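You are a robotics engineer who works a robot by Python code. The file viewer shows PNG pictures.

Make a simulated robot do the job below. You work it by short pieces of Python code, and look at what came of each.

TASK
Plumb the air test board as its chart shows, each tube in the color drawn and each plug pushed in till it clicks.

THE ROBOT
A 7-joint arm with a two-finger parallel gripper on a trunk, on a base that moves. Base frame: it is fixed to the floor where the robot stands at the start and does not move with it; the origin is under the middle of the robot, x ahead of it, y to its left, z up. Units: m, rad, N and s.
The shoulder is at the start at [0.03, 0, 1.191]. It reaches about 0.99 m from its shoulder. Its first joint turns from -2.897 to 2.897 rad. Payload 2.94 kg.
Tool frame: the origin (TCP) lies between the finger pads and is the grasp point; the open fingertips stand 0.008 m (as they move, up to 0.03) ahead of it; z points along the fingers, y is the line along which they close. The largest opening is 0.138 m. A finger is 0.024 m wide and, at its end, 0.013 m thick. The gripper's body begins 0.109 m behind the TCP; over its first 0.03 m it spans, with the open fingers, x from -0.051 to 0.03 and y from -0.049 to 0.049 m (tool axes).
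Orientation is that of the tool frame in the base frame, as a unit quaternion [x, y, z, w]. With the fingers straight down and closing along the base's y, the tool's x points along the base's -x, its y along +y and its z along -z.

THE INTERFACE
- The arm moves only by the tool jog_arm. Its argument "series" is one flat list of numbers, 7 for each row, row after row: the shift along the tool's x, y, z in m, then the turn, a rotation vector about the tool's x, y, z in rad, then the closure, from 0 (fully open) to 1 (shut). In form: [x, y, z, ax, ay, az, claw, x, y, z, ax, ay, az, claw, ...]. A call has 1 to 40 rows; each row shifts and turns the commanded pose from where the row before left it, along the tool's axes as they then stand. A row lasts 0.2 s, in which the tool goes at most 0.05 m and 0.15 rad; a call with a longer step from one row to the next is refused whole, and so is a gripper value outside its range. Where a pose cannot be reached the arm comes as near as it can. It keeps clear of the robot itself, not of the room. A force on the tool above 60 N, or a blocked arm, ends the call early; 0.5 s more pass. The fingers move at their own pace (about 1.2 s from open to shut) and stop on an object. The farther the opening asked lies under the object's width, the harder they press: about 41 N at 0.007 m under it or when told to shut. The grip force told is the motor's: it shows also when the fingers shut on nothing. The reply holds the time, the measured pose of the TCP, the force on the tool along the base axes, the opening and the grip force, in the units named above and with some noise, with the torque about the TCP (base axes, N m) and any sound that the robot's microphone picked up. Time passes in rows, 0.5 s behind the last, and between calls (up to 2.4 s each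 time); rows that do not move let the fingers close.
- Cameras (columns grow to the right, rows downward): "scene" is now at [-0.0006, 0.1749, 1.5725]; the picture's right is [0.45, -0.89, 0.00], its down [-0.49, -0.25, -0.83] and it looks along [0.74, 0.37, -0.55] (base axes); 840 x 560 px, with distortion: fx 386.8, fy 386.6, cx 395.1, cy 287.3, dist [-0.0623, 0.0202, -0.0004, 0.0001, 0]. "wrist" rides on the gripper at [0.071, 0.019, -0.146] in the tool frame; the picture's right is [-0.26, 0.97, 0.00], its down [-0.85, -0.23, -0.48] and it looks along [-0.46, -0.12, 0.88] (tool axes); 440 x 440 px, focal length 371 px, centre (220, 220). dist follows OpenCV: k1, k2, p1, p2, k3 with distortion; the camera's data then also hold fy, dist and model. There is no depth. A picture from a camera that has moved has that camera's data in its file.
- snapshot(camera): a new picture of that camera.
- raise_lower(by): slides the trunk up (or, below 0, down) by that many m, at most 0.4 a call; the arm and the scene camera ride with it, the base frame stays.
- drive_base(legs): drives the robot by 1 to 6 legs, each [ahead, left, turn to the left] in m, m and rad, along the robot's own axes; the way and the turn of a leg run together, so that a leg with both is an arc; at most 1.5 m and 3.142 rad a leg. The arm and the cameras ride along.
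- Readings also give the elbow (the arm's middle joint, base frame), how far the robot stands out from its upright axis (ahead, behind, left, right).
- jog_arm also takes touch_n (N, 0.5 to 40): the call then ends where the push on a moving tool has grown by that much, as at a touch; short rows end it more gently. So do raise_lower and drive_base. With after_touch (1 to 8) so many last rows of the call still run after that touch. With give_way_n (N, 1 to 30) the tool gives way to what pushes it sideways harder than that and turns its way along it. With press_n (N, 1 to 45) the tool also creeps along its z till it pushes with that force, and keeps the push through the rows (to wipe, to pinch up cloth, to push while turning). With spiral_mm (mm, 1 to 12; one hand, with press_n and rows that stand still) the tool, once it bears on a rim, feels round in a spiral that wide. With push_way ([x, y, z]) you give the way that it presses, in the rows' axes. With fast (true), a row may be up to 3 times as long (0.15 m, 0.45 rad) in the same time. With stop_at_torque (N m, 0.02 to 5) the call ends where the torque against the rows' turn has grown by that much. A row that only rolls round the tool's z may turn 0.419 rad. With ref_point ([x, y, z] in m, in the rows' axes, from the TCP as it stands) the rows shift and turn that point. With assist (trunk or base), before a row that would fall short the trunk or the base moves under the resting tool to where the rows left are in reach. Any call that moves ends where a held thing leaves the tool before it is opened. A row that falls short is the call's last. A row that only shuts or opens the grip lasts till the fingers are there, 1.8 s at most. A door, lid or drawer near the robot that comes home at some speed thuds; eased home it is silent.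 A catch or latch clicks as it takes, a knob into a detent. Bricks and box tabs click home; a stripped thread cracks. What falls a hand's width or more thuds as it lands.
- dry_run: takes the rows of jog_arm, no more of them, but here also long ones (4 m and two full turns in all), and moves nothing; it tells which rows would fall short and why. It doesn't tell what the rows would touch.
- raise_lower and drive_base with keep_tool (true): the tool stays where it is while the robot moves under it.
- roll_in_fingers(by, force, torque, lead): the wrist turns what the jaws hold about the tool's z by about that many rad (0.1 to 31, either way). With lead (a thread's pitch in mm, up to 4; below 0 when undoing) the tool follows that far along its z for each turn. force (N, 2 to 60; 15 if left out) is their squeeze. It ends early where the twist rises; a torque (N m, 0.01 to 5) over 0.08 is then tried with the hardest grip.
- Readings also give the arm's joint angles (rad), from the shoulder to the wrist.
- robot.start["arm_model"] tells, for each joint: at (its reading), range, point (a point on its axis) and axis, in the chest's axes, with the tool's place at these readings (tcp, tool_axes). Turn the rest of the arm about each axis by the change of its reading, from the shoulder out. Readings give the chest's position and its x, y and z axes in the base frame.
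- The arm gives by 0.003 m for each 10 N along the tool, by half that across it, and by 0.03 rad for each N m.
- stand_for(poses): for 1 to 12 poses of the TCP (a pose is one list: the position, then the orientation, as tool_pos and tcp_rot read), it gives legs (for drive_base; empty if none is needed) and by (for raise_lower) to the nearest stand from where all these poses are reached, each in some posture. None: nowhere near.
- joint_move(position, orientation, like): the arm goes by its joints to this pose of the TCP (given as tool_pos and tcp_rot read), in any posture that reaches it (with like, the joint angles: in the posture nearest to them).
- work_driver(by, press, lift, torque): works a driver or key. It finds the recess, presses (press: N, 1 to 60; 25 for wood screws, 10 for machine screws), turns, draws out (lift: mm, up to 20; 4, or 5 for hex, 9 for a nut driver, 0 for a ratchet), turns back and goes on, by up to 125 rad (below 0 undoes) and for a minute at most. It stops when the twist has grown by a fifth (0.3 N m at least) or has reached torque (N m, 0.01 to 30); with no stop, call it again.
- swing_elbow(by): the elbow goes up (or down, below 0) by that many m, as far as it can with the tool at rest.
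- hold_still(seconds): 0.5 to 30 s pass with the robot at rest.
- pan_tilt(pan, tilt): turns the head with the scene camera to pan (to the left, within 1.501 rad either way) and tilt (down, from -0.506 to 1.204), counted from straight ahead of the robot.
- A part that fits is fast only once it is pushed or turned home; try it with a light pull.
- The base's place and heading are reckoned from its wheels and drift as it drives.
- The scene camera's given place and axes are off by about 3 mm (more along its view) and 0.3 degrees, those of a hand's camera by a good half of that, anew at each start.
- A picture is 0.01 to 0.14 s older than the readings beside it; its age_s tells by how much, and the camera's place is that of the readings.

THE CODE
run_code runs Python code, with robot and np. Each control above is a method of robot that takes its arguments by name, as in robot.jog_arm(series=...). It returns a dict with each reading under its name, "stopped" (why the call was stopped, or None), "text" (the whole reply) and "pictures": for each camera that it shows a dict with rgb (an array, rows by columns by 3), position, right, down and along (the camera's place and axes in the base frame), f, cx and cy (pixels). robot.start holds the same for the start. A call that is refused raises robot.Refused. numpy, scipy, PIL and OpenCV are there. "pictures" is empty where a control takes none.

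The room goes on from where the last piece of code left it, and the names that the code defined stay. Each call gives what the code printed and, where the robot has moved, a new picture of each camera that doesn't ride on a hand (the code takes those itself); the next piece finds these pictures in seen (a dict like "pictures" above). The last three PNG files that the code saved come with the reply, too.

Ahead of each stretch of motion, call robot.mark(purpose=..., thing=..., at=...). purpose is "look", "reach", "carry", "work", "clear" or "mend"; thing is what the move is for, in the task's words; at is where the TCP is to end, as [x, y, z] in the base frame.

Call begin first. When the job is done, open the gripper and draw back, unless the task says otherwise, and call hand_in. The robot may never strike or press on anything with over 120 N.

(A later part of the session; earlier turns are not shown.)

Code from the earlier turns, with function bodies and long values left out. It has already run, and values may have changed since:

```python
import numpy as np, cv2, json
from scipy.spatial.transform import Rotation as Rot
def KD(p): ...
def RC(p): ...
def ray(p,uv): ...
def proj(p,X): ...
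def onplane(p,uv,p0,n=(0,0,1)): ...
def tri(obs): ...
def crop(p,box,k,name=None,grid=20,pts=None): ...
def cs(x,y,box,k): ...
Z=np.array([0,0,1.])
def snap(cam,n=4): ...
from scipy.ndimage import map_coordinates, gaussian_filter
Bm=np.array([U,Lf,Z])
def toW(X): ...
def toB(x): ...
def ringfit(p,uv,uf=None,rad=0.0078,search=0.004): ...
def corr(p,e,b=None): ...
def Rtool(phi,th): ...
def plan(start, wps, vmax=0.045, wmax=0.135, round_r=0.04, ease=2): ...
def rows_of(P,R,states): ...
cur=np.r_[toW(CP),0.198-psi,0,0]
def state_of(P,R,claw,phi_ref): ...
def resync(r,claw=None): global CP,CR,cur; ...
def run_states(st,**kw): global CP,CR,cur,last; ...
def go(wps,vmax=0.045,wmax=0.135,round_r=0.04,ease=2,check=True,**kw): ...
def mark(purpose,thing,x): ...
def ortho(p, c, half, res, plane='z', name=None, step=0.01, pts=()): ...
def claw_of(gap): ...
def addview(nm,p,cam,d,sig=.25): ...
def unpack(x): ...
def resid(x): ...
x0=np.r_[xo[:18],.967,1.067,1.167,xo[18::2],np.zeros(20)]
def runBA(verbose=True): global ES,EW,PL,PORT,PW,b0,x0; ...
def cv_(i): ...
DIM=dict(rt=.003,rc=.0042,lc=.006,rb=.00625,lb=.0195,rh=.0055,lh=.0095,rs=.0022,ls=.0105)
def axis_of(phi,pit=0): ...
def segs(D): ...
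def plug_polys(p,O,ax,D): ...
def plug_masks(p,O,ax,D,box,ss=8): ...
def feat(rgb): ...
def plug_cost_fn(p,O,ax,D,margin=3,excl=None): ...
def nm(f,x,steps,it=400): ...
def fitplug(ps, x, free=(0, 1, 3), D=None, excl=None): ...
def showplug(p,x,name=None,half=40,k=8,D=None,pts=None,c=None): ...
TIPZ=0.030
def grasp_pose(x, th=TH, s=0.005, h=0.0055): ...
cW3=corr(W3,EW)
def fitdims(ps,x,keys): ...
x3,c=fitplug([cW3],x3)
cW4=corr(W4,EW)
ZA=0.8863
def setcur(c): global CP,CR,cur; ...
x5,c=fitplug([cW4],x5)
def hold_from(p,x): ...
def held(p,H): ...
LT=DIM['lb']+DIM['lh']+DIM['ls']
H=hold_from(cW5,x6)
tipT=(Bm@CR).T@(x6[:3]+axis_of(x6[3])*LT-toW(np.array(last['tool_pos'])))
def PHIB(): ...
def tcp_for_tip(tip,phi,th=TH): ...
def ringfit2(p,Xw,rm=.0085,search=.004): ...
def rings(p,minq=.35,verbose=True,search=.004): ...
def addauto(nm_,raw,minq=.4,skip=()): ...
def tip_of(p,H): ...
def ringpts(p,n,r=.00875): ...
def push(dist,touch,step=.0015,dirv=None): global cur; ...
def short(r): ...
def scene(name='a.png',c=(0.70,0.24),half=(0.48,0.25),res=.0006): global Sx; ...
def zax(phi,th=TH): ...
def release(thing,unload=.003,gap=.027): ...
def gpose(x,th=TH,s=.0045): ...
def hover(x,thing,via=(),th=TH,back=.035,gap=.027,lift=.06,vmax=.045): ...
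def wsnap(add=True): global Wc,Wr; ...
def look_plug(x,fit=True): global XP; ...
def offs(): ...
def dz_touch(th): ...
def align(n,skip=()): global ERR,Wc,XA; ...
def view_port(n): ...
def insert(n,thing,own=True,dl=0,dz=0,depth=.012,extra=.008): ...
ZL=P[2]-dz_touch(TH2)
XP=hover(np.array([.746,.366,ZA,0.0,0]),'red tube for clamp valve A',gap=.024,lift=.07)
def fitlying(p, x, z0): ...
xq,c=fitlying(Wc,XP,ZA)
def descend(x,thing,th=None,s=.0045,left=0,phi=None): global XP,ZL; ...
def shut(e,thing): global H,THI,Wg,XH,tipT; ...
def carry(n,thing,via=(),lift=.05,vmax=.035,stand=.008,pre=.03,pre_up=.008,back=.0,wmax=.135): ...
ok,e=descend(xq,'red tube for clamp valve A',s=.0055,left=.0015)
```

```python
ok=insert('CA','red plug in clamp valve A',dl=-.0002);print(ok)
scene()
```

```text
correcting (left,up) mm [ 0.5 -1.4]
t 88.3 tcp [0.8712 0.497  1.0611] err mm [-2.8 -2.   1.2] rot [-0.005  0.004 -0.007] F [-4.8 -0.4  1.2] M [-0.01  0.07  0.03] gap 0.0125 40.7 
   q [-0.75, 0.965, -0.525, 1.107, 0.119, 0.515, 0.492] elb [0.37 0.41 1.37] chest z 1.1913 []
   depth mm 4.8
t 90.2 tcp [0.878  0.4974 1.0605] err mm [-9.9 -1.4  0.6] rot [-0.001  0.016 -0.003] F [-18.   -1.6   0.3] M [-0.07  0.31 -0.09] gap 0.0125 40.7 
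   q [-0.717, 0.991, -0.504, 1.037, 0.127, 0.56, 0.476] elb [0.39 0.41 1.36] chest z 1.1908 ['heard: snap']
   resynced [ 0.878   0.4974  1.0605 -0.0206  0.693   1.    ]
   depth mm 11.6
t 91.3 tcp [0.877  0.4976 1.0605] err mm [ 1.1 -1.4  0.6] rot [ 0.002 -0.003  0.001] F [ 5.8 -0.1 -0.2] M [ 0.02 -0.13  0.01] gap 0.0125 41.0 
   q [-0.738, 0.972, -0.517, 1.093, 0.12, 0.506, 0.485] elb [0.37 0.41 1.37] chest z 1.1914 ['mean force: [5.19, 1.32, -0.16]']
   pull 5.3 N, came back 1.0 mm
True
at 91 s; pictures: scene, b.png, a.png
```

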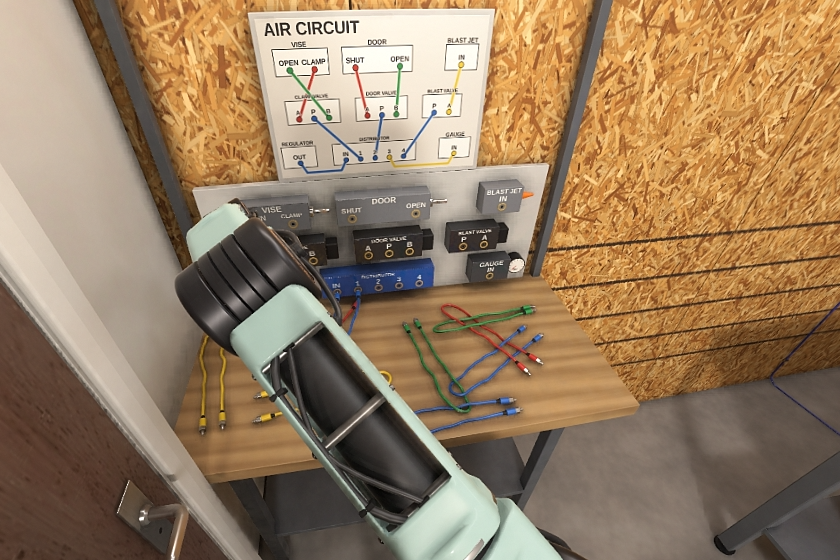

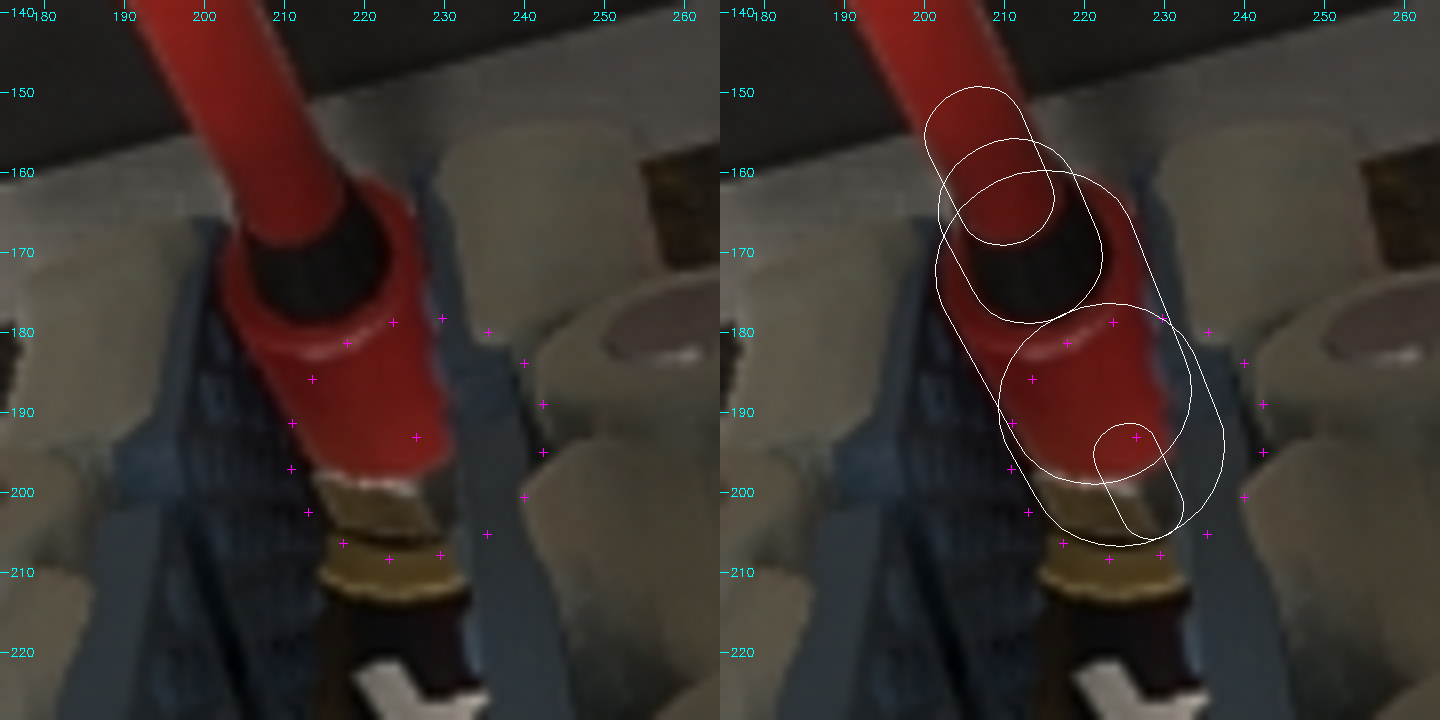

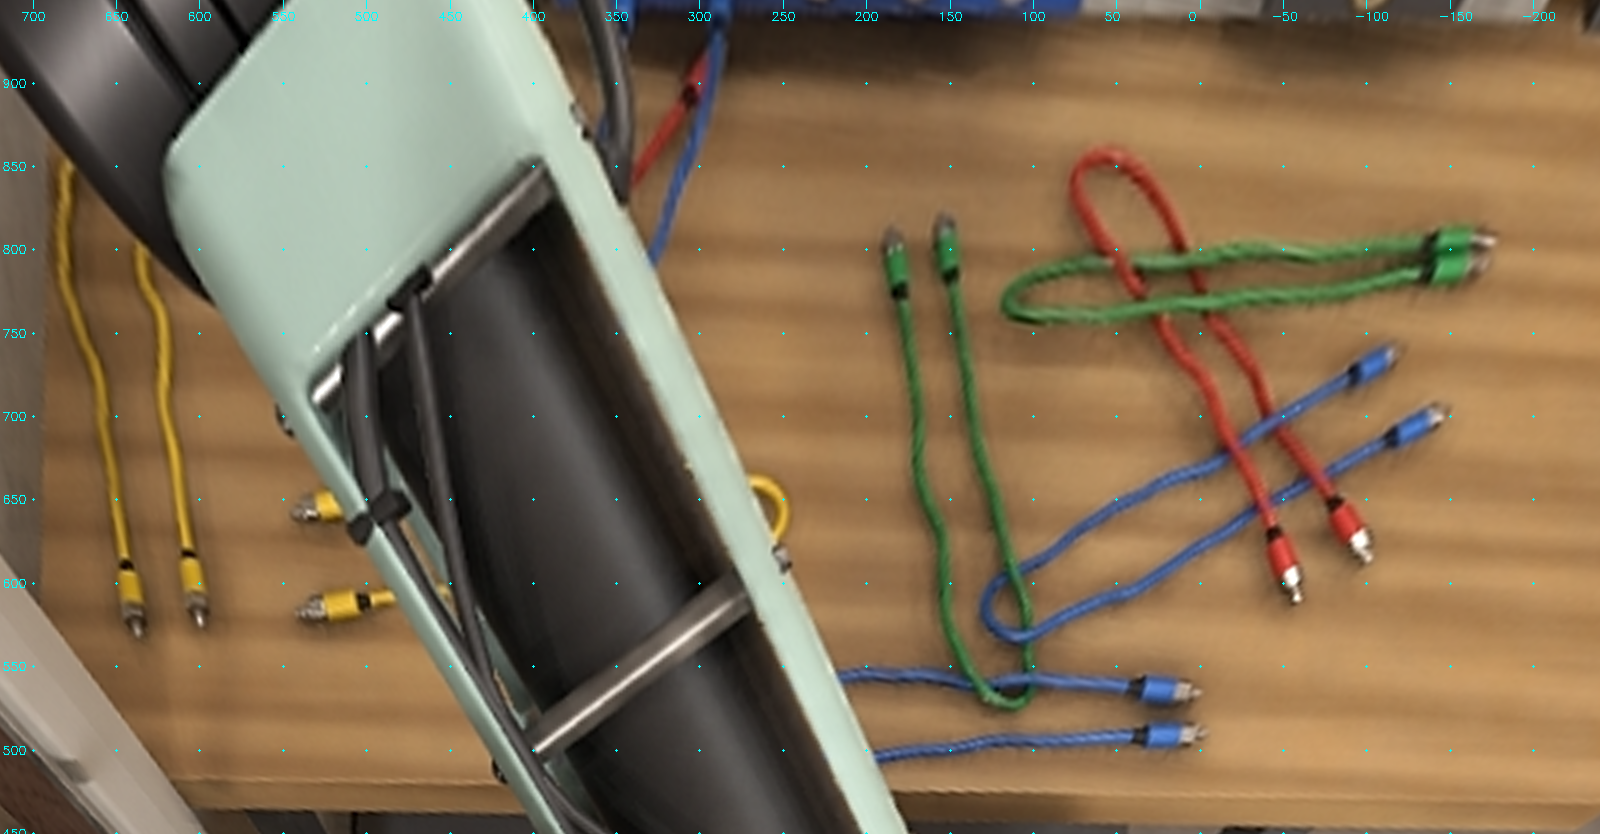

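```python
release('red plug in clamp valve A',unload=.0025,gap=.024)
a=cur.copy();a[:3]-=zax(a[3],a[4])*.07
T3=np.radians(20)
mark('reach','red tube, behind its second plug',[.81,.35,.912])
go([a,[.785,.37,1.10,-.25,.45,claw_of(.02)],[.79,.352,1.0,-.35,T3,claw_of(.02)]])
p=wsnap();crop(p,(0,0,440,440),2,'a.png')
ortho(p,[.80,.36,.884],(.13,.15),.0003,name='b.png')
scene('c.png')
```

```text
t 92.0 tcp [0.8758 0.4986 1.0584] err mm [-2.6 -0.4 -1.5] rot [0.003 0.003 0.001] F [-0.9 -0.2 -0.6] M [-0.02  0.    0.02] gap 0.0242 0.0 
   q [-0.731, 0.974, -0.51, 1.084, 0.122, 0.518, 0.48] elb [0.38 0.41 1.37] chest z 1.1909 []
t 94.3 tcp [0.7885 0.3513 1.0001] err mm [-1.5 -0.7  0.1] rot [ 0.001 -0.002  0.   ] F [-0.1 -0.7  0.5] M [ 0.   -0.04  0.02] gap 0.021 0.1 
   q [-0.59, 0.859, -0.478, 1.337, 0.223, 0.726, 0.504] elb [0.38 0.36 1.4 ] chest z 1.1909 []
at 94 s; pictures: scene, a.png, b.png, c.png
```

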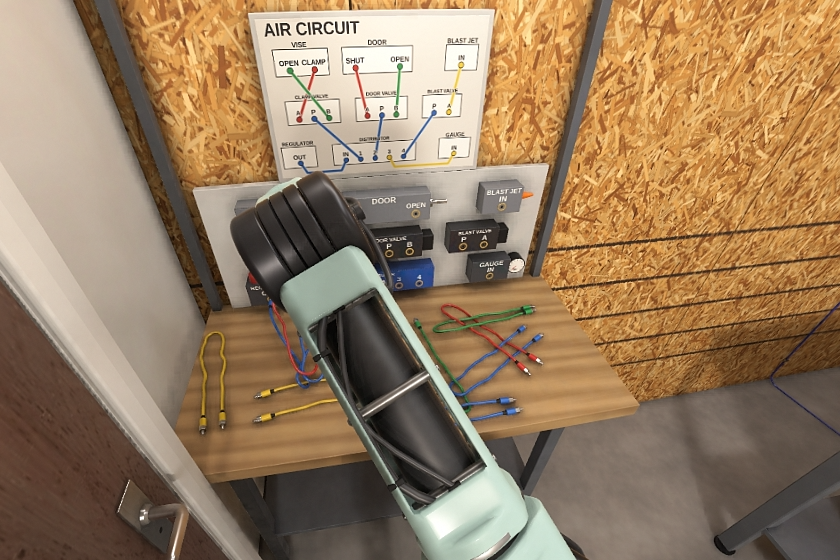

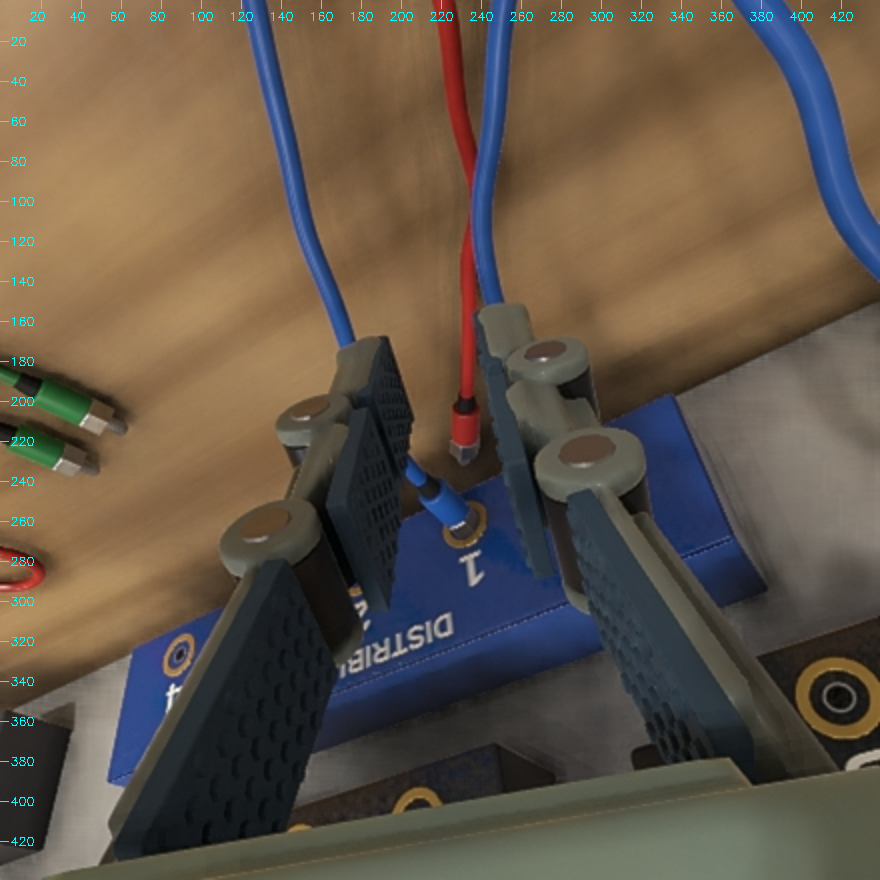

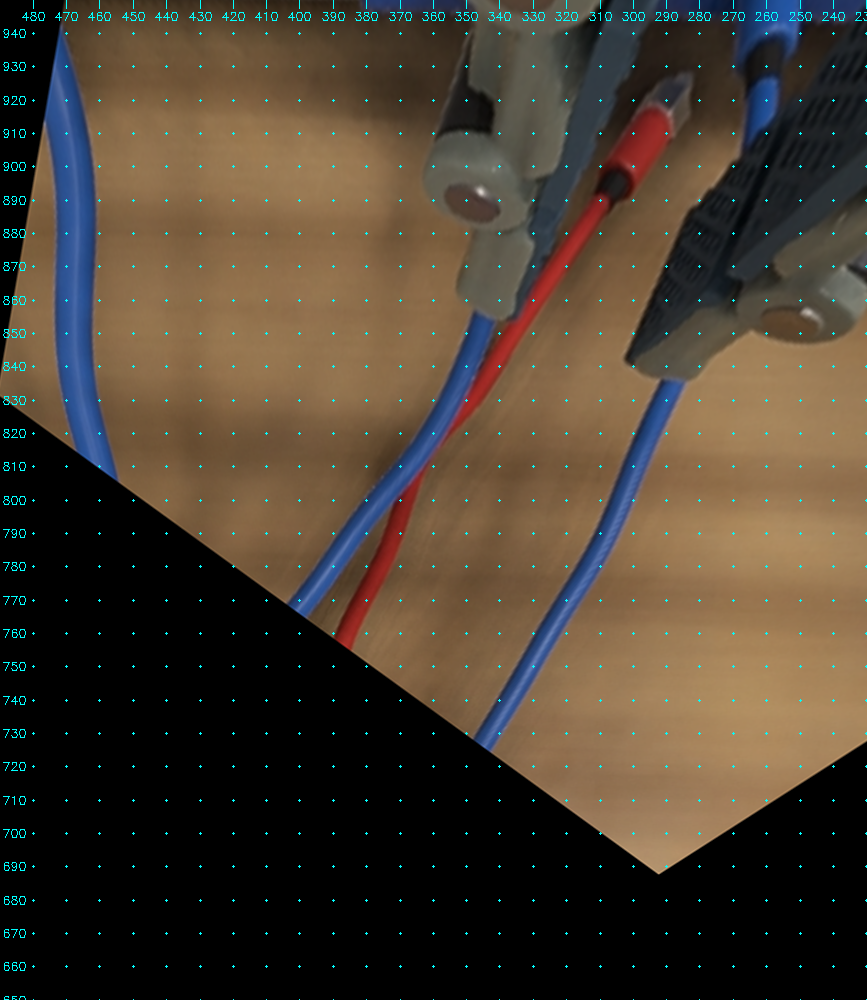

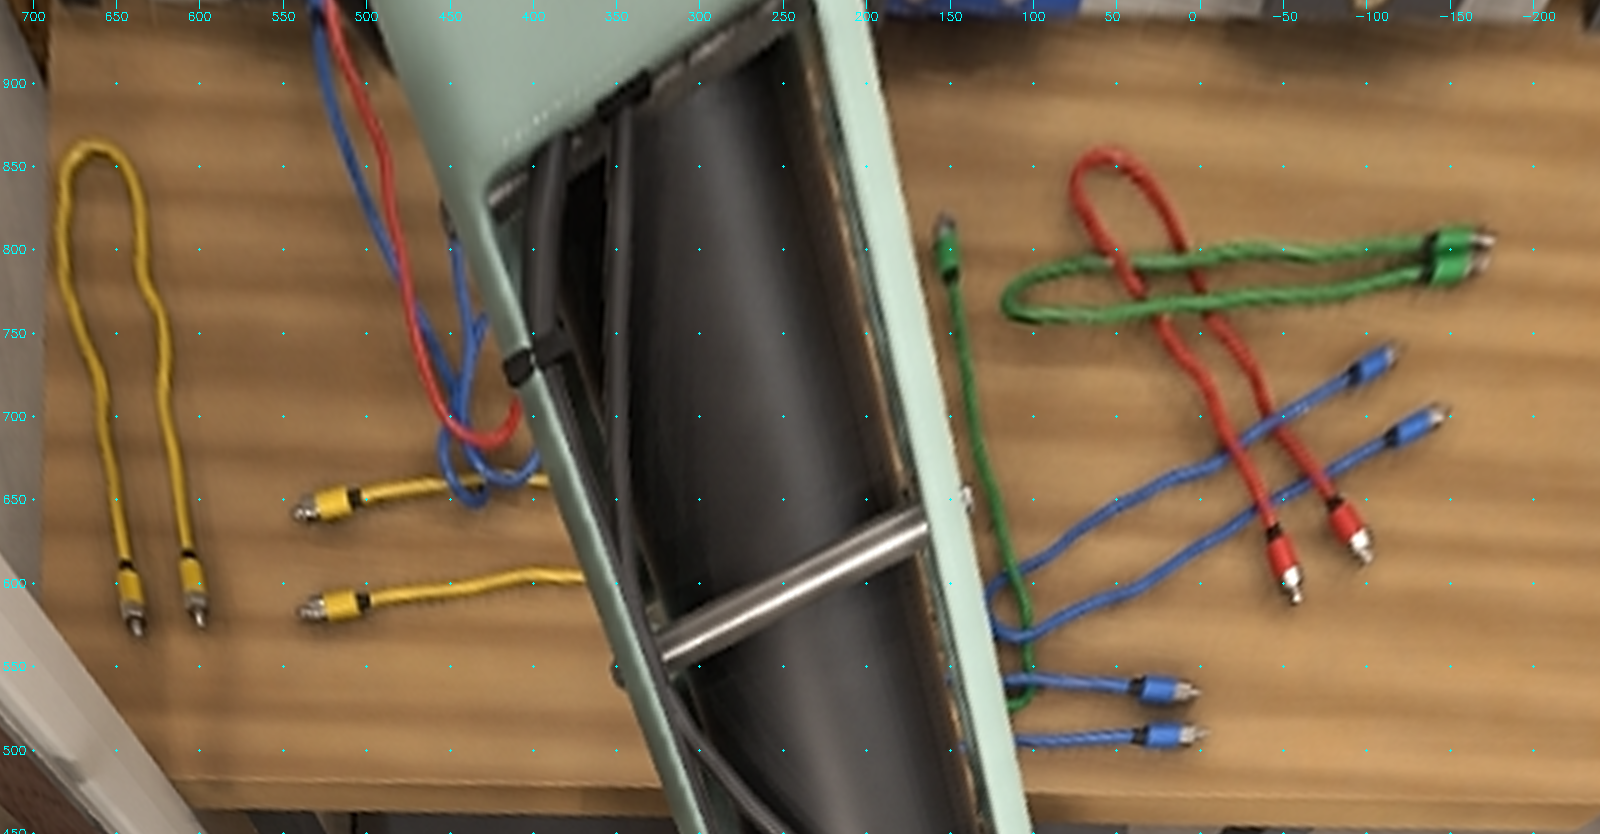

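```python
Wa=Wc
def tcp_at(tipc,phi,th): return np.array(tipc)-zax(phi,th)*(TIPZ-.004)
ph=-.5
go([np.r_[tcp_at([.79,.342,.948],ph,T3),ph,T3,claw_of(.02)]],vmax=.02)
Wb=wsnap();crop(Wb,(0,0,440,440),2,'a.png')
def colmask(p,col):
    a=p['rgb'].astype(float);R,G_,B_=a[...,0],a[...,1],a[...,2];s=a.sum(-1)+30
    return {'red':(R-np.maximum(G_,B_))/s>.27,'blue':((B_-R)/s>.22)&(B_>60),'green':(G_-np.maximum(R,B_))/s>.10,'yellow':((np.minimum(R,G_)-B_)/s>.27)}[col]
def skel(p,col):
    m=colmask(p,col).astype(np.uint8);d=cv2.distanceTransform(m,cv2.DIST_L2,5)
    return d
def trace3d(pa,pb,col,uvs,zs=np.arange(.882,.96,.001)):
    db=gaussian_filter(skel(pb,col),.7);da=skel(pa,col)
    for uv in uvs:
        v=int(uv[1]);u0=int(uv[0]);w=da[v,u0-8:u0+9];u=u0-8+(w**4*np.arange(17)).sum()/max((w**4).sum(),1e-9)
        X=np.array([onplane(pa,(u,v),z) for z in zs]);q=proj(pb,X);s=map_coordinates(db,[q[:,1],q[:,0]],order=1)
        k=[i for i in range(1,len(s)-1) if s[i]>1.5 and s[i]>=s[i-1] and s[i]>s[i+1]]
        print(col,uv,[(toW(X[i]).round(3).tolist(),round(s[i],1)) for i in k])
trace3d(Wa,Wb,'red',[(223,20),(228,55),(233,130),(233,160),(233,185)])
trace3d(Wa,Wb,'blue',[(250,20),(246,55),(241,90),(242,120),(245,145),(132,30),(142,75),(155,125),(168,160)])
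```

```text
t 95.5 tcp [0.7809 0.3448 0.973 ] err mm [-1.3 -1.5  0.6] rot [ 0.004 -0.002 -0.003] F [ 0.1 -0.3  0.3] M [-0.01 -0.04  0.01] gap 0.021 0.0 
   q [-0.63, 0.916, -0.531, 1.344, 0.244, 0.717, 0.663] elb [0.38 0.37 1.38] chest z 1.1909 []
red (223, 20) [([0.745, 0.39, 0.945], np.float32(5.1))]
red (228, 55) [([0.763, 0.382, 0.935], np.float32(4.5))]
red (233, 130) []
red (233, 160) []
red (233, 185) []
blue (250, 20) []
blue (246, 55) []
blue (241, 90) [([0.784, 0.376, 0.93], np.float32(2.1))]
blue (242, 120) []
blue (245, 145) []
blue (132, 30) [([0.729, 0.352, 0.93], np.float32(2.0))]
blue (142, 75) [([0.745, 0.345, 0.938], np.float32(2.3))]
blue (155, 125) [([0.767, 0.332, 0.942], np.float32(3.0))]
blue (168, 160) []
at 95 s; pictures: scene, a.png
```

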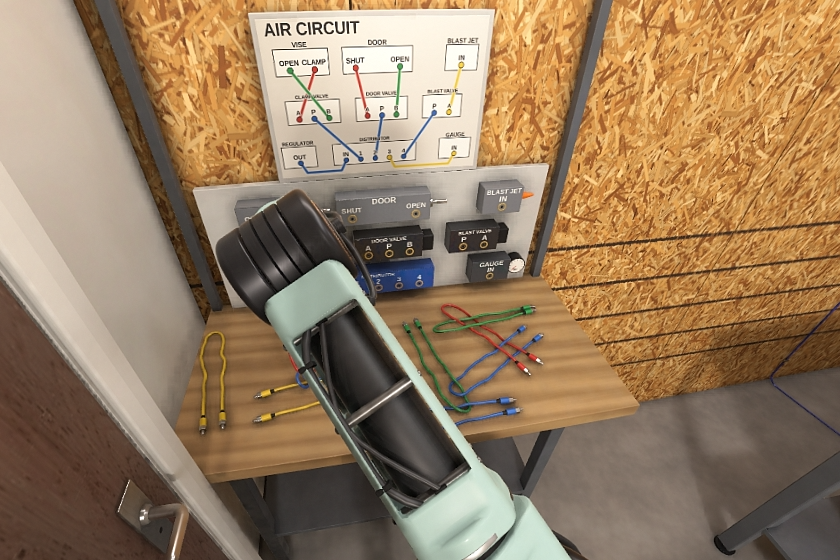

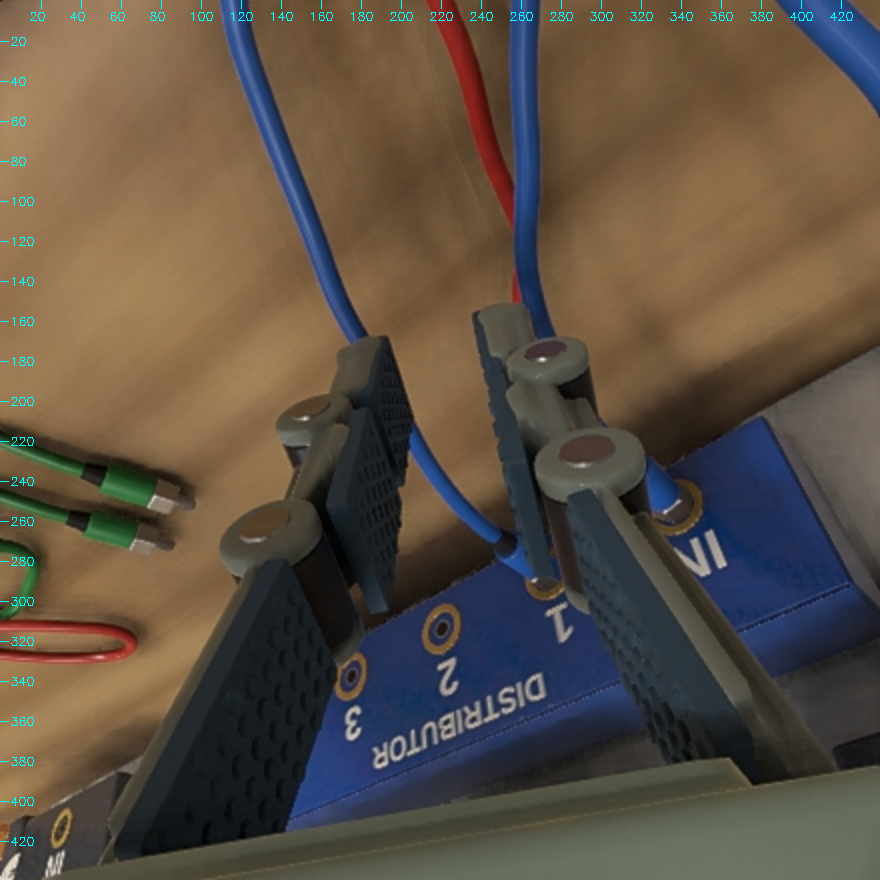

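```python
off=offs()
w1=np.r_[tcp_at([.79,.345,.935],ph,T3)-off,ph,T3,claw_of(.011)]
w2=np.r_[tcp_at([.791,.346,.903],ph,T3)-off,ph,T3,claw_of(.011)]
w3=np.r_[tcp_at([.80,.3665,.899],ph,T3)-off,ph,T3,claw_of(.02)]
w4=w3.copy();w4[2]-=.006;w5=w3.copy();w5[2]-=.016
st=np.vstack([plan(cur,[w1,w2,w3,w4],vmax=.005,ease=0,round_r=.005),plan(w4,[w5],vmax=.0013,ease=0)])
r=run_states(st,touch_n=3)
P=toW(np.array(r['tool_pos']));setcur(np.r_[P-off,ph,T3,claw_of(.02)]);print(P[2]-dz_touch(T3))
p=wsnap();crop(p,(0,0,440,440),2,'a.png');crop(p,(160,110,290,220),7,'b.png')
```

```text
t 99.8 tcp [0.7923 0.3703 0.9167] err mm [-1.2 -1.9  9.8] rot [ 0.    -0.001 -0.003] F [-0.3 -1.2  0.7] M [ 0.04 -0.02  0.03] gap 0.0194 0.0 
   q [-0.632, 1.054, -0.506, 1.244, 0.26, 0.689, 0.721] elb [0.4  0.39 1.34] chest z 1.1909 ['stopped in row 19: the force on the tool changed by as much as was asked; the commanded pose now lies on the r']
   resynced [ 0.7923  0.3703  0.9167 -0.5035  0.3495  0.8551]
0.891362458221397
at 100 s; pictures: scene, a.png, b.png
```

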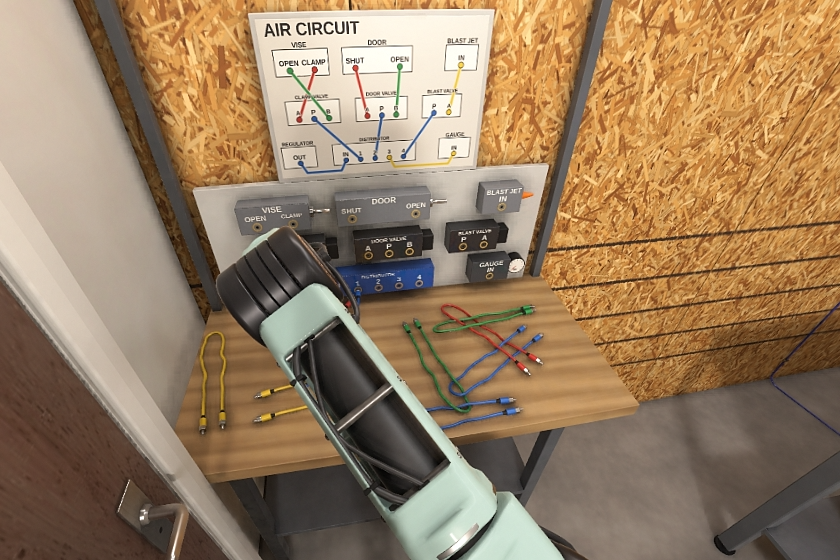

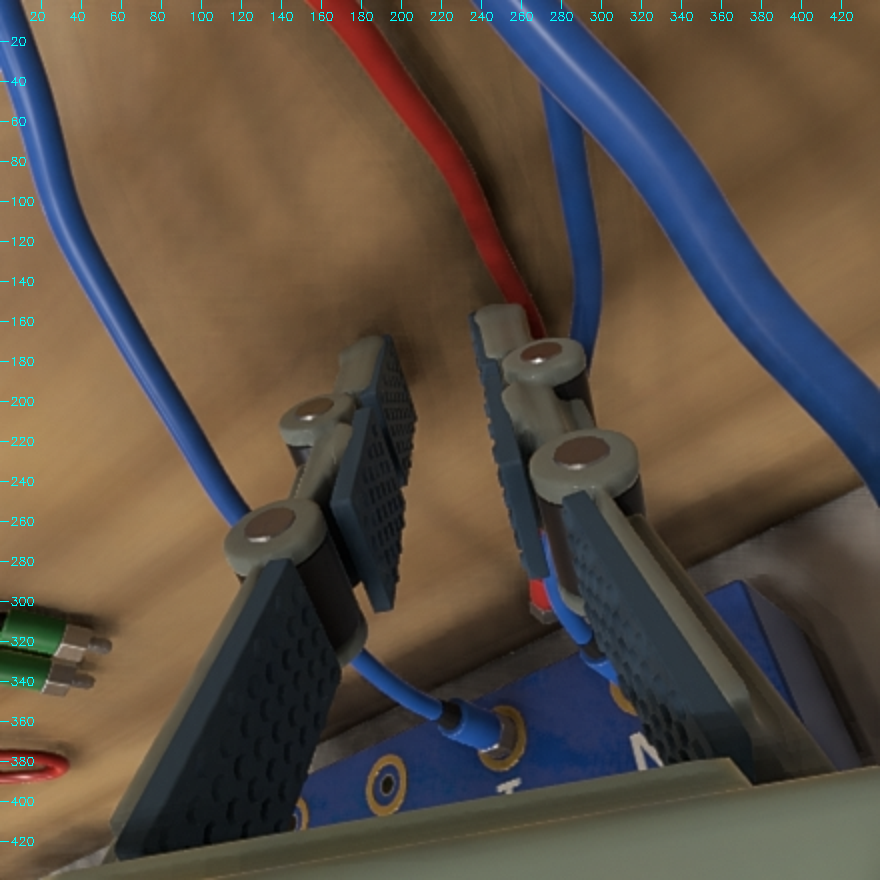

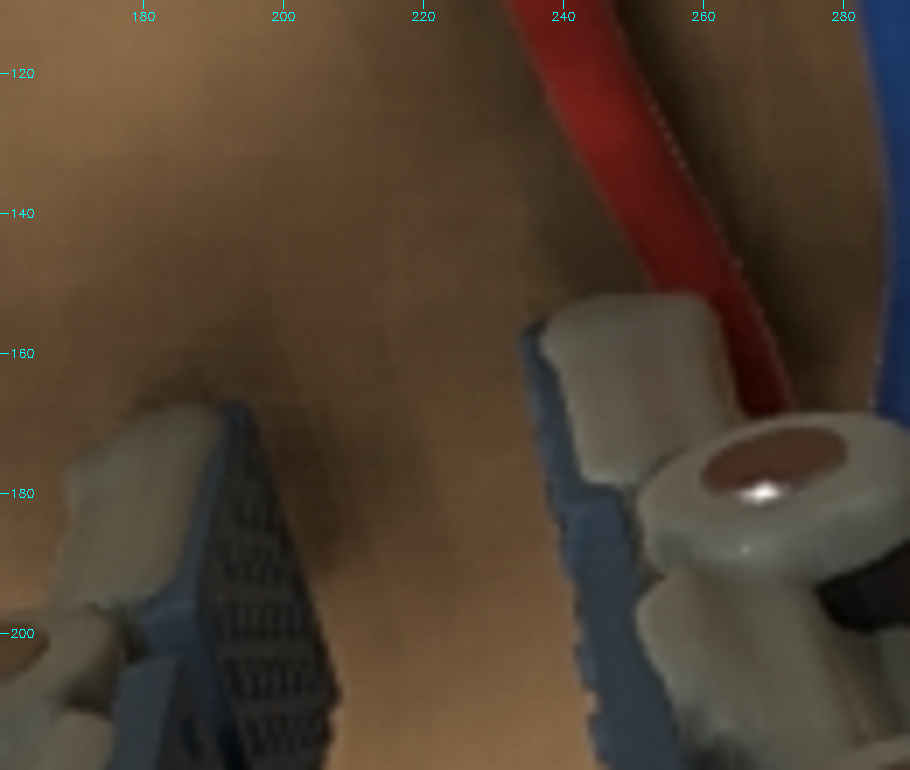

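```python
mark('mend','red tube, behind its second plug',cur[:3]+[0,0,.011])
a=cur.copy();a[2]+=.011
go([a],vmax=.006,ease=0)
p=wsnap();crop(p,(0,0,440,440),2,'a.png');ortho(p,[.80,.38,.884],.07,.0002,name='b.png',pts=[toW(np.array(last['tool_pos']))+zax(ph,T3)*TIPZ])
```

```text
t 100.7 tcp [0.7916 0.3712 0.9256] err mm [-1.9 -0.5 -1.5] rot [ 0.    -0.001 -0.003] F [-0.9 -0.8 -0.4] M [-0.02  0.02  0.03] gap 0.0194 0.1 
   q [-0.637, 1.037, -0.511, 1.248, 0.255, 0.705, 0.721] elb [0.4  0.39 1.35] chest z 1.1909 []
at 102 s; pictures: scene, a.png, b.png
```

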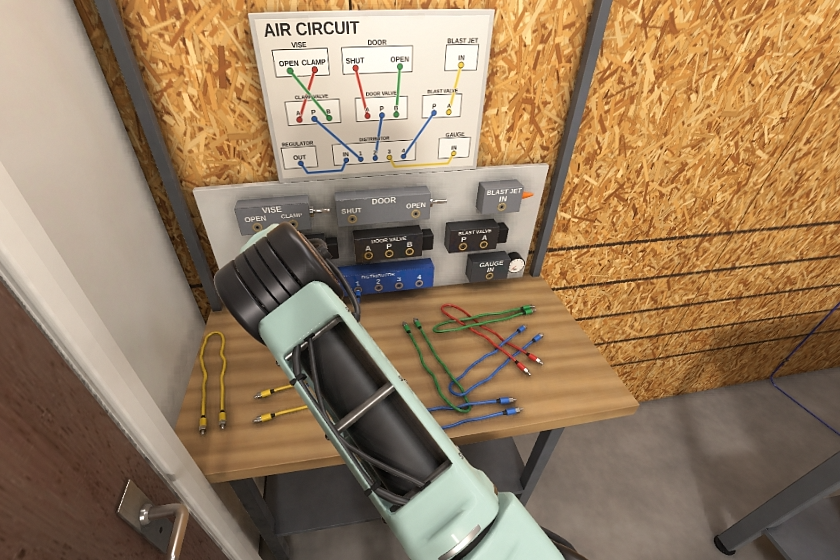

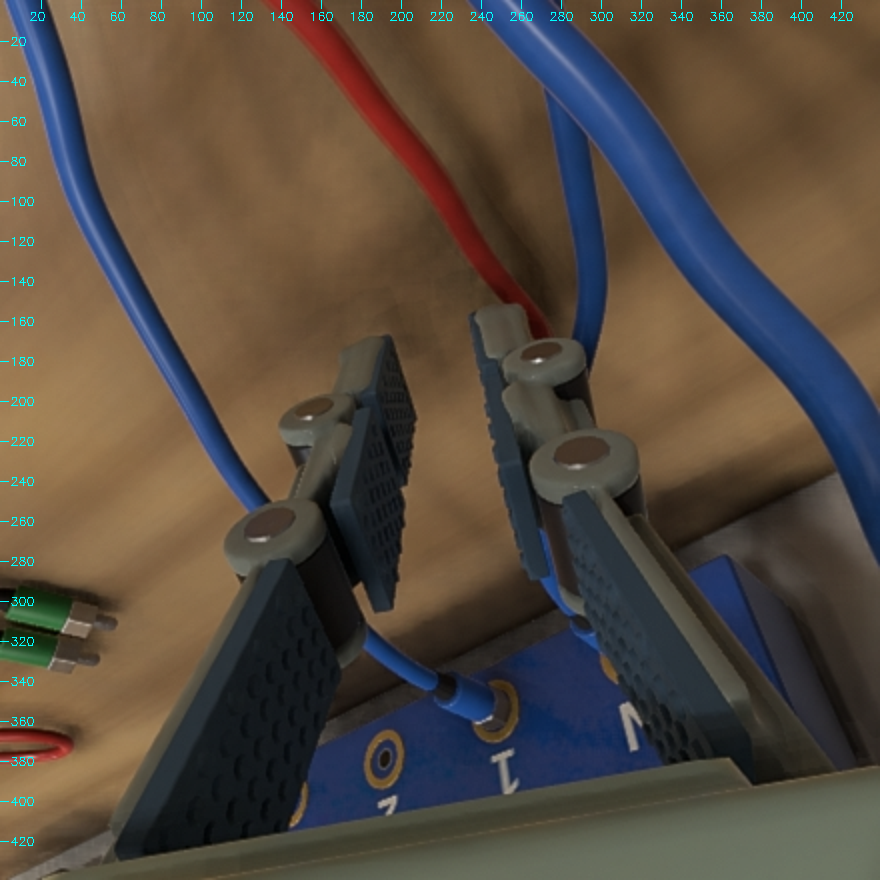

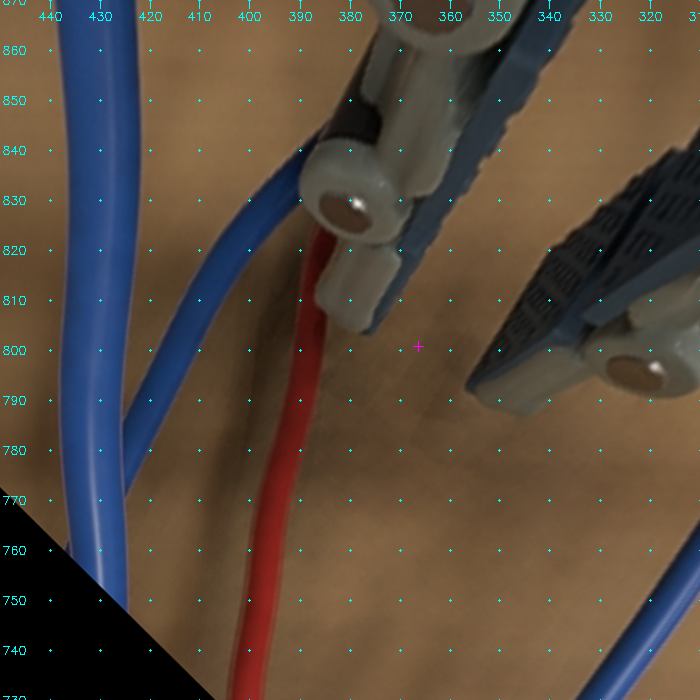

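```python
a=cur.copy();a[2]+=.008
go([a],vmax=.006,ease=0)
p=wsnap();crop(p,(0,0,440,440),2,'a.png');ortho(p,[.80,.38,.892],.07,.0002,name='b.png',pts=[toW(np.array(last['tool_pos']))+zax(ph,T3)*TIPZ])
```

```text
t 102.3 tcp [0.7915 0.3711 0.9359] err mm [-2.  -0.7  0.8] rot [ 0.002 -0.001 -0.001] F [-0.7 -0.7 -0.7] M [0.   0.02 0.02] gap 0.0194 0.0 
   q [-0.637, 1.019, -0.515, 1.253, 0.251, 0.714, 0.717] elb [0.4  0.39 1.35] chest z 1.1909 []
at 102 s; pictures: scene, a.png, b.png
```

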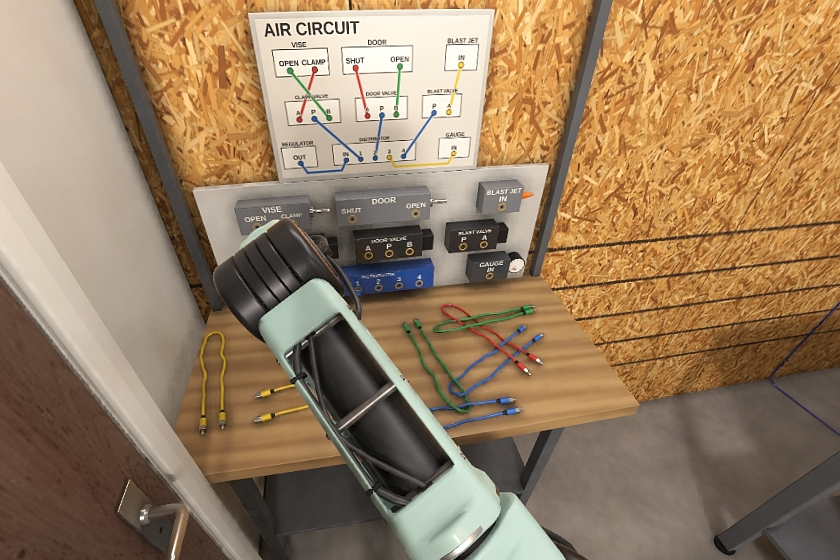

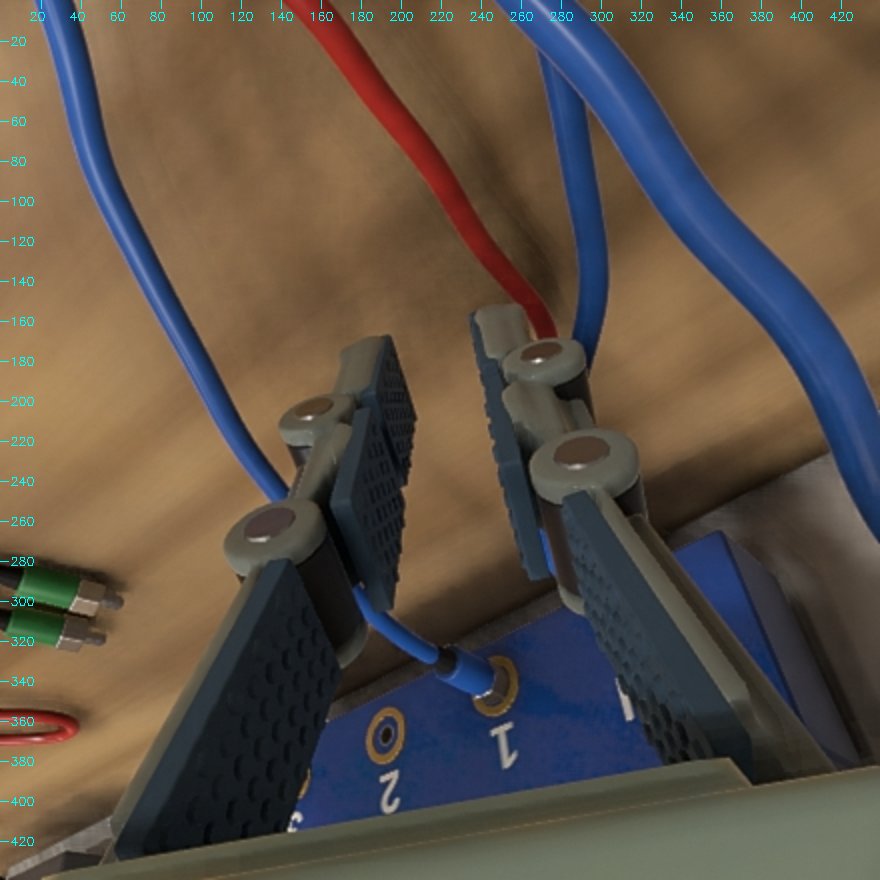

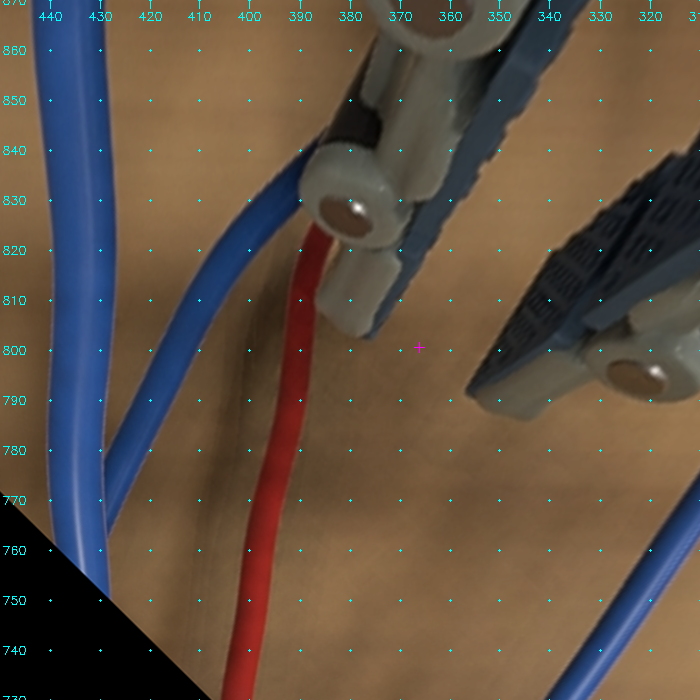

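```python
def colness(p,col):
    a=p['rgb'].astype(float);R,G_,B_=a[...,0],a[...,1],a[...,2];s=a.sum(-1)+20
    return {'red':(R-G_)/s,'blue':(B_-R)/s,'green':(G_-R)/s,'yellow':(G_-B_)/s}[col]
def strand_pt(p,col,uv,dia=.0055,half=6):
    m=colmask(p,col);d=skel(p,col);u,v=int(uv[0]),int(uv[1]);k=7
    y0,x0_=max(0,v-k),max(0,u-k);w=d[y0:v+k+1,x0_:u+k+1]
    if w.max()<1: return None
    yy,xx=np.mgrid[y0:y0+w.shape[0],x0_:x0_+w.shape[1]];sc=w-.25*np.hypot(xx-u,yy-v);i=np.argmax(sc);c=np.array([xx.ravel()[i],yy.ravel()[i]],float);rad=w.ravel()[i]
    an=np.linspace(0,np.pi,60,endpoint=False);t=np.linspace(-2.5,2.5,21)*rad
    a=an[np.argmax([map_coordinates(d,[c[1]+t*np.sin(a),c[0]+t*np.cos(a)],order=1,mode='nearest').sum() for a in an])]
    tv=np.array([np.cos(a),np.sin(a)]);nv=np.array([-tv[1],tv[0]]);cn=colness(p,col);s=np.arange(-rad-5,rad+5,.1);E=[]
    for j in np.linspace(-half,half,7):
        q=c+tv*j+s[:,None]*nv;pr=map_coordinates(cn,[q[:,1],q[:,0]],order=1,mode='nearest');km=len(s)//2;mid=np.median(pr[np.abs(s)<rad*.6])
        s1=np.interp((mid+pr[:10].mean())/2,np.maximum.accumulate(pr[:km]),s[:km]);s2=np.interp((mid+pr[-10:].mean())/2,np.maximum.accumulate(pr[km:][::-1]),s[km:][::-1]);E.append((s1,s2))
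    s1,s2=np.median(E,0);cc=c+nv*(s1+s2)/2
    o,d0=ray(p,cc);n=np.cross(d0,ray(p,cc+tv)[1]);n/=np.linalg.norm(n)
    ang=abs((ray(p,c+nv*s2)[1]-ray(p,c+nv*s1)[1])@n)
    return toW(o+d0*dia/ang),cc,ang
for uv in [(200,108),(186,80),(175,50)]:
    X,cc,ang=strand_pt(cW3,'blue',uv);print('calib W3',np.linalg.norm(onplane(cW3,cc,.885)-cW3['position'])*ang)
for uv in [(25,229),(18,253)]:
    X,cc,ang=strand_pt(Wb,'green',uv);print('calib green',np.linalg.norm(onplane(Wb,cc,.885)-Wb['position'])*ang)
for nm_,pp,L in [('Wb',Wb,[('red',(226,12)),('red',(238,50)),('red',(247,80)),('blue',(262,15)),('blue',(262,55)),('blue',(263,135)),('blue',(120,15)),('blue',(138,65)),('blue',(160,125))]),
   ('Wa',Wa,[('red',(222,12)),('red',(227,45)),('red',(233,135)),('red',(233,175))]),
   ('now',p,[('red',(162,14)),('red',(198,65)),('red',(235,118)),('red',(255,142)),('blue',(290,90)),('blue',(296,140))])]:
    for col,uv in L: print(nm_,col,uv,strand_pt(pp,col,uv)[0].round(3))
```

```text
calib W3 0.005845510291796226
calib W3 0.006015711112020002
calib W3 0.0062402566419155255
calib green 0.005343085914734354
calib green 0.005253637856611793
Wb red (226, 12) [0.747 0.388 0.9  ]
Wb red (238, 50) [0.766 0.38  0.894]
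Wb red (247, 80) [0.784 0.372 0.891]
Wb blue (262, 15) [0.748 0.403 0.929]
Wb blue (262, 55) [0.761 0.392 0.932]
Wb blue (263, 135) [0.801 0.364 0.916]
Wb blue (120, 15) [0.717 0.347 0.881]
Wb blue (138, 65) [0.737 0.335 0.886]
Wb blue (160, 125) [0.758 0.33  0.918]
Wa red (222, 12) [0.758 0.386 0.899]
Wa red (227, 45) [0.774 0.378 0.896]
Wa red (233, 135) [0.832 0.346 0.89 ]
Wa red (233, 175) [0.849 0.333 0.909]
now red (162, 14) [0.729 0.406 0.905]
now red (198, 65) [0.752 0.401 0.9  ]
now red (235, 118) [0.786 0.392 0.89 ]
now red (255, 142) [0.808 0.388 0.885]
now blue (290, 90) [0.772 0.424 0.925]
now blue (296, 140) [0.791 0.413 0.926]
at 102 s; pictures: none, as the robot has not moved
```

```python
off=offs();ph=-.25
tz=cur[2]+off[2]+zax(ph,T3)[2]*(TIPZ-.004)
w3=np.r_[tcp_at([.795,.3895,tz],ph,T3)-off,ph,T3,claw_of(.021)]
mark('reach','red tube, behind its second plug',np.r_[w3[:2],.912])
go([w3],vmax=.008,wmax=.08,ease=0)
p=wsnap();crop(p,(0,0,440,440),2,'a.png');ortho(p,[.80,.38,.888],.07,.0002,name='b.png',pts=[toW(np.array(last['tool_pos']))+zax(ph,T3)*TIPZ])
```

```text
t 103.9 tcp [0.7874 0.3921 0.9349] err mm [-1.  -0.3 -0.2] rot [-0.004 -0.002 -0.003] F [-0.7 -1.1  0.1] M [ 0.    0.01 -0.01] gap 0.0203 0.1 
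   q [-0.604, 0.965, -0.414, 1.319, 0.213, 0.621, 0.49] elb [0.4  0.38 1.37] chest z 1.1909 []
at 104 s; pictures: scene, a.png, b.png
```

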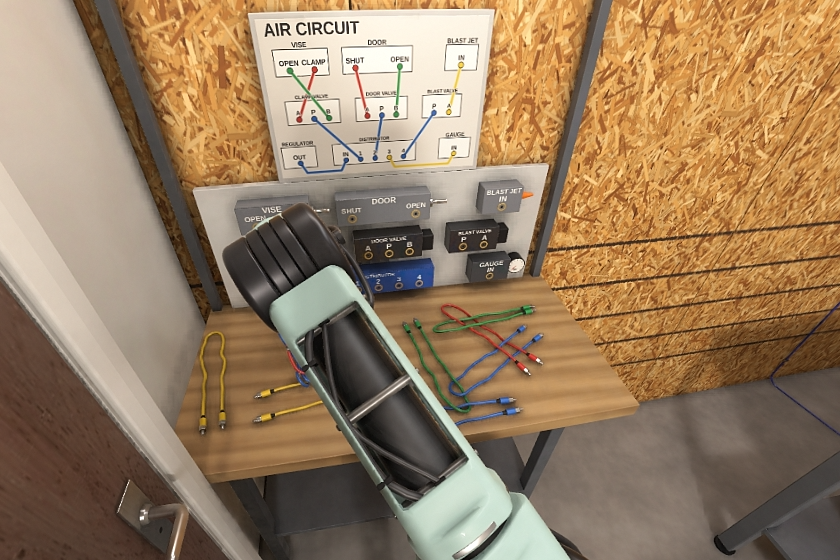

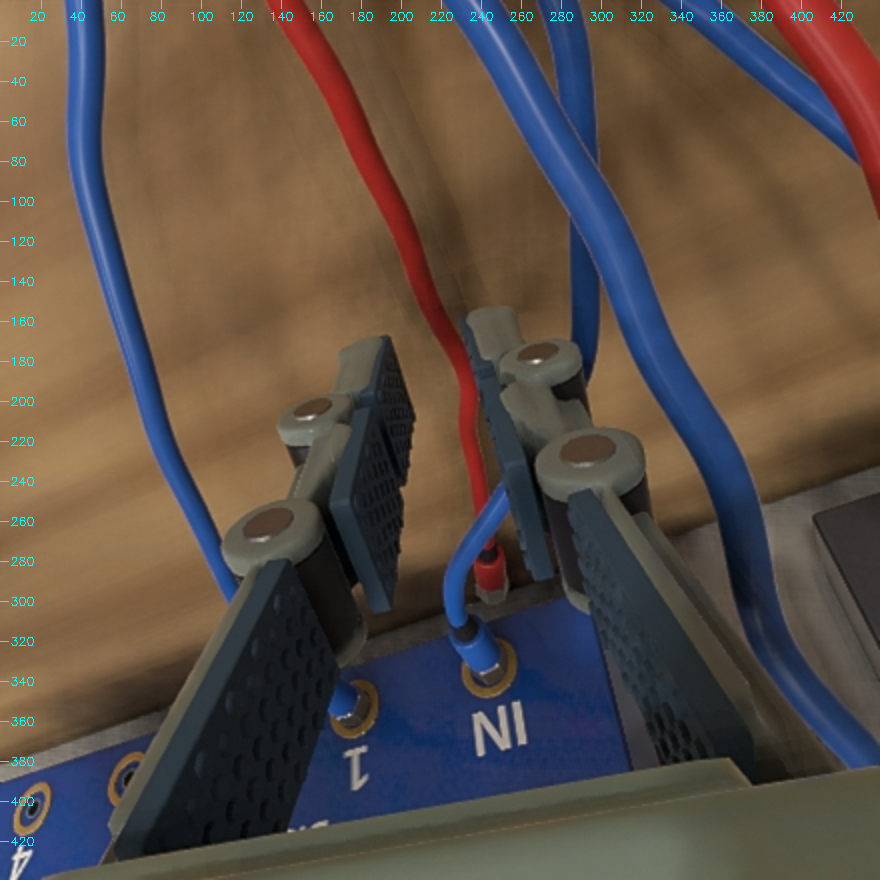

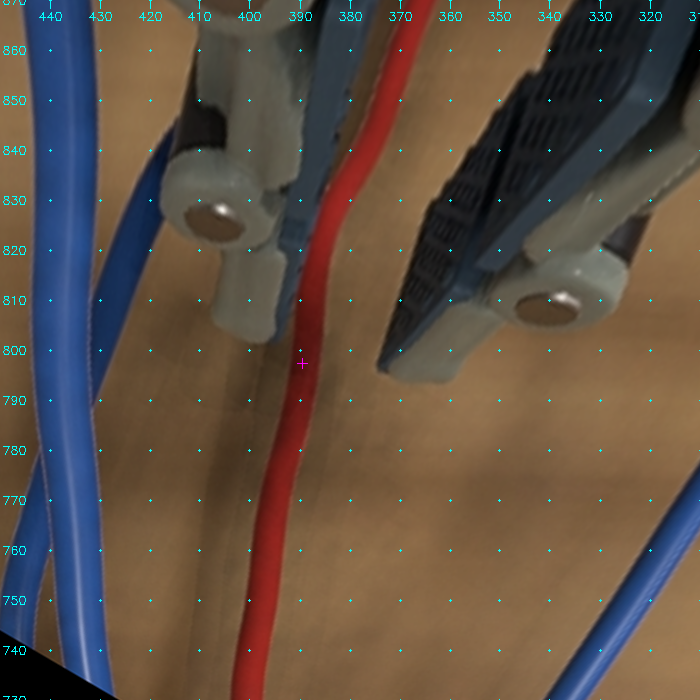

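```python
off=offs();a=cur.copy();a[2]=.9163-off[2];b=a.copy();b[2]-=.009
st=np.vstack([plan(cur,[a],vmax=.005,ease=0),plan(a,[b],vmax=.0013,ease=0)])
r=run_states(st,touch_n=3)
P=toW(np.array(r['tool_pos']));setcur(np.r_[P-off,ph,T3,claw_of(.021)]);print(P[2]-dz_touch(T3))
if abs(P[2]-dz_touch(T3)-ZA)<.003:
    a=cur.copy();a[2]+=.0003;a[5]=1
    run_states(np.array([a,a]))
p=wsnap();crop(p,(0,0,440,440),2,'a.png')
```

```text
t 106.7 tcp [0.7865 0.3911 0.9112] err mm [-1.9 -1.3  3.7] rot [-0.004 -0.002 -0.003] F [ 1.  -1.4  0.6] M [ 0.    0.01 -0.01] gap 0.0198 0.2 
   q [-0.595, 1.004, -0.401, 1.319, 0.22, 0.581, 0.492] elb [0.4  0.38 1.36] chest z 1.1909 ['stopped in row 10: the force on the tool changed by as much as was asked; the commanded pose now lies on the r']
   resynced [ 0.7865  0.3911  0.9112 -0.2532  0.3521  0.8478]
0.8858624582213971
t 107.6 tcp [0.7874 0.3917 0.9125] err mm [-0.   0.3  0.8] rot [-0.004 -0.002 -0.003] F [-1.9 -0.5  1.1] M [ 0.03 -0.04  0.02] gap 0.0046 40.4 
   q [-0.595, 1.004, -0.401, 1.319, 0.22, 0.581, 0.492] elb [0.4  0.38 1.36] chest z 1.1909 []
at 108 s; pictures: scene, a.png
```

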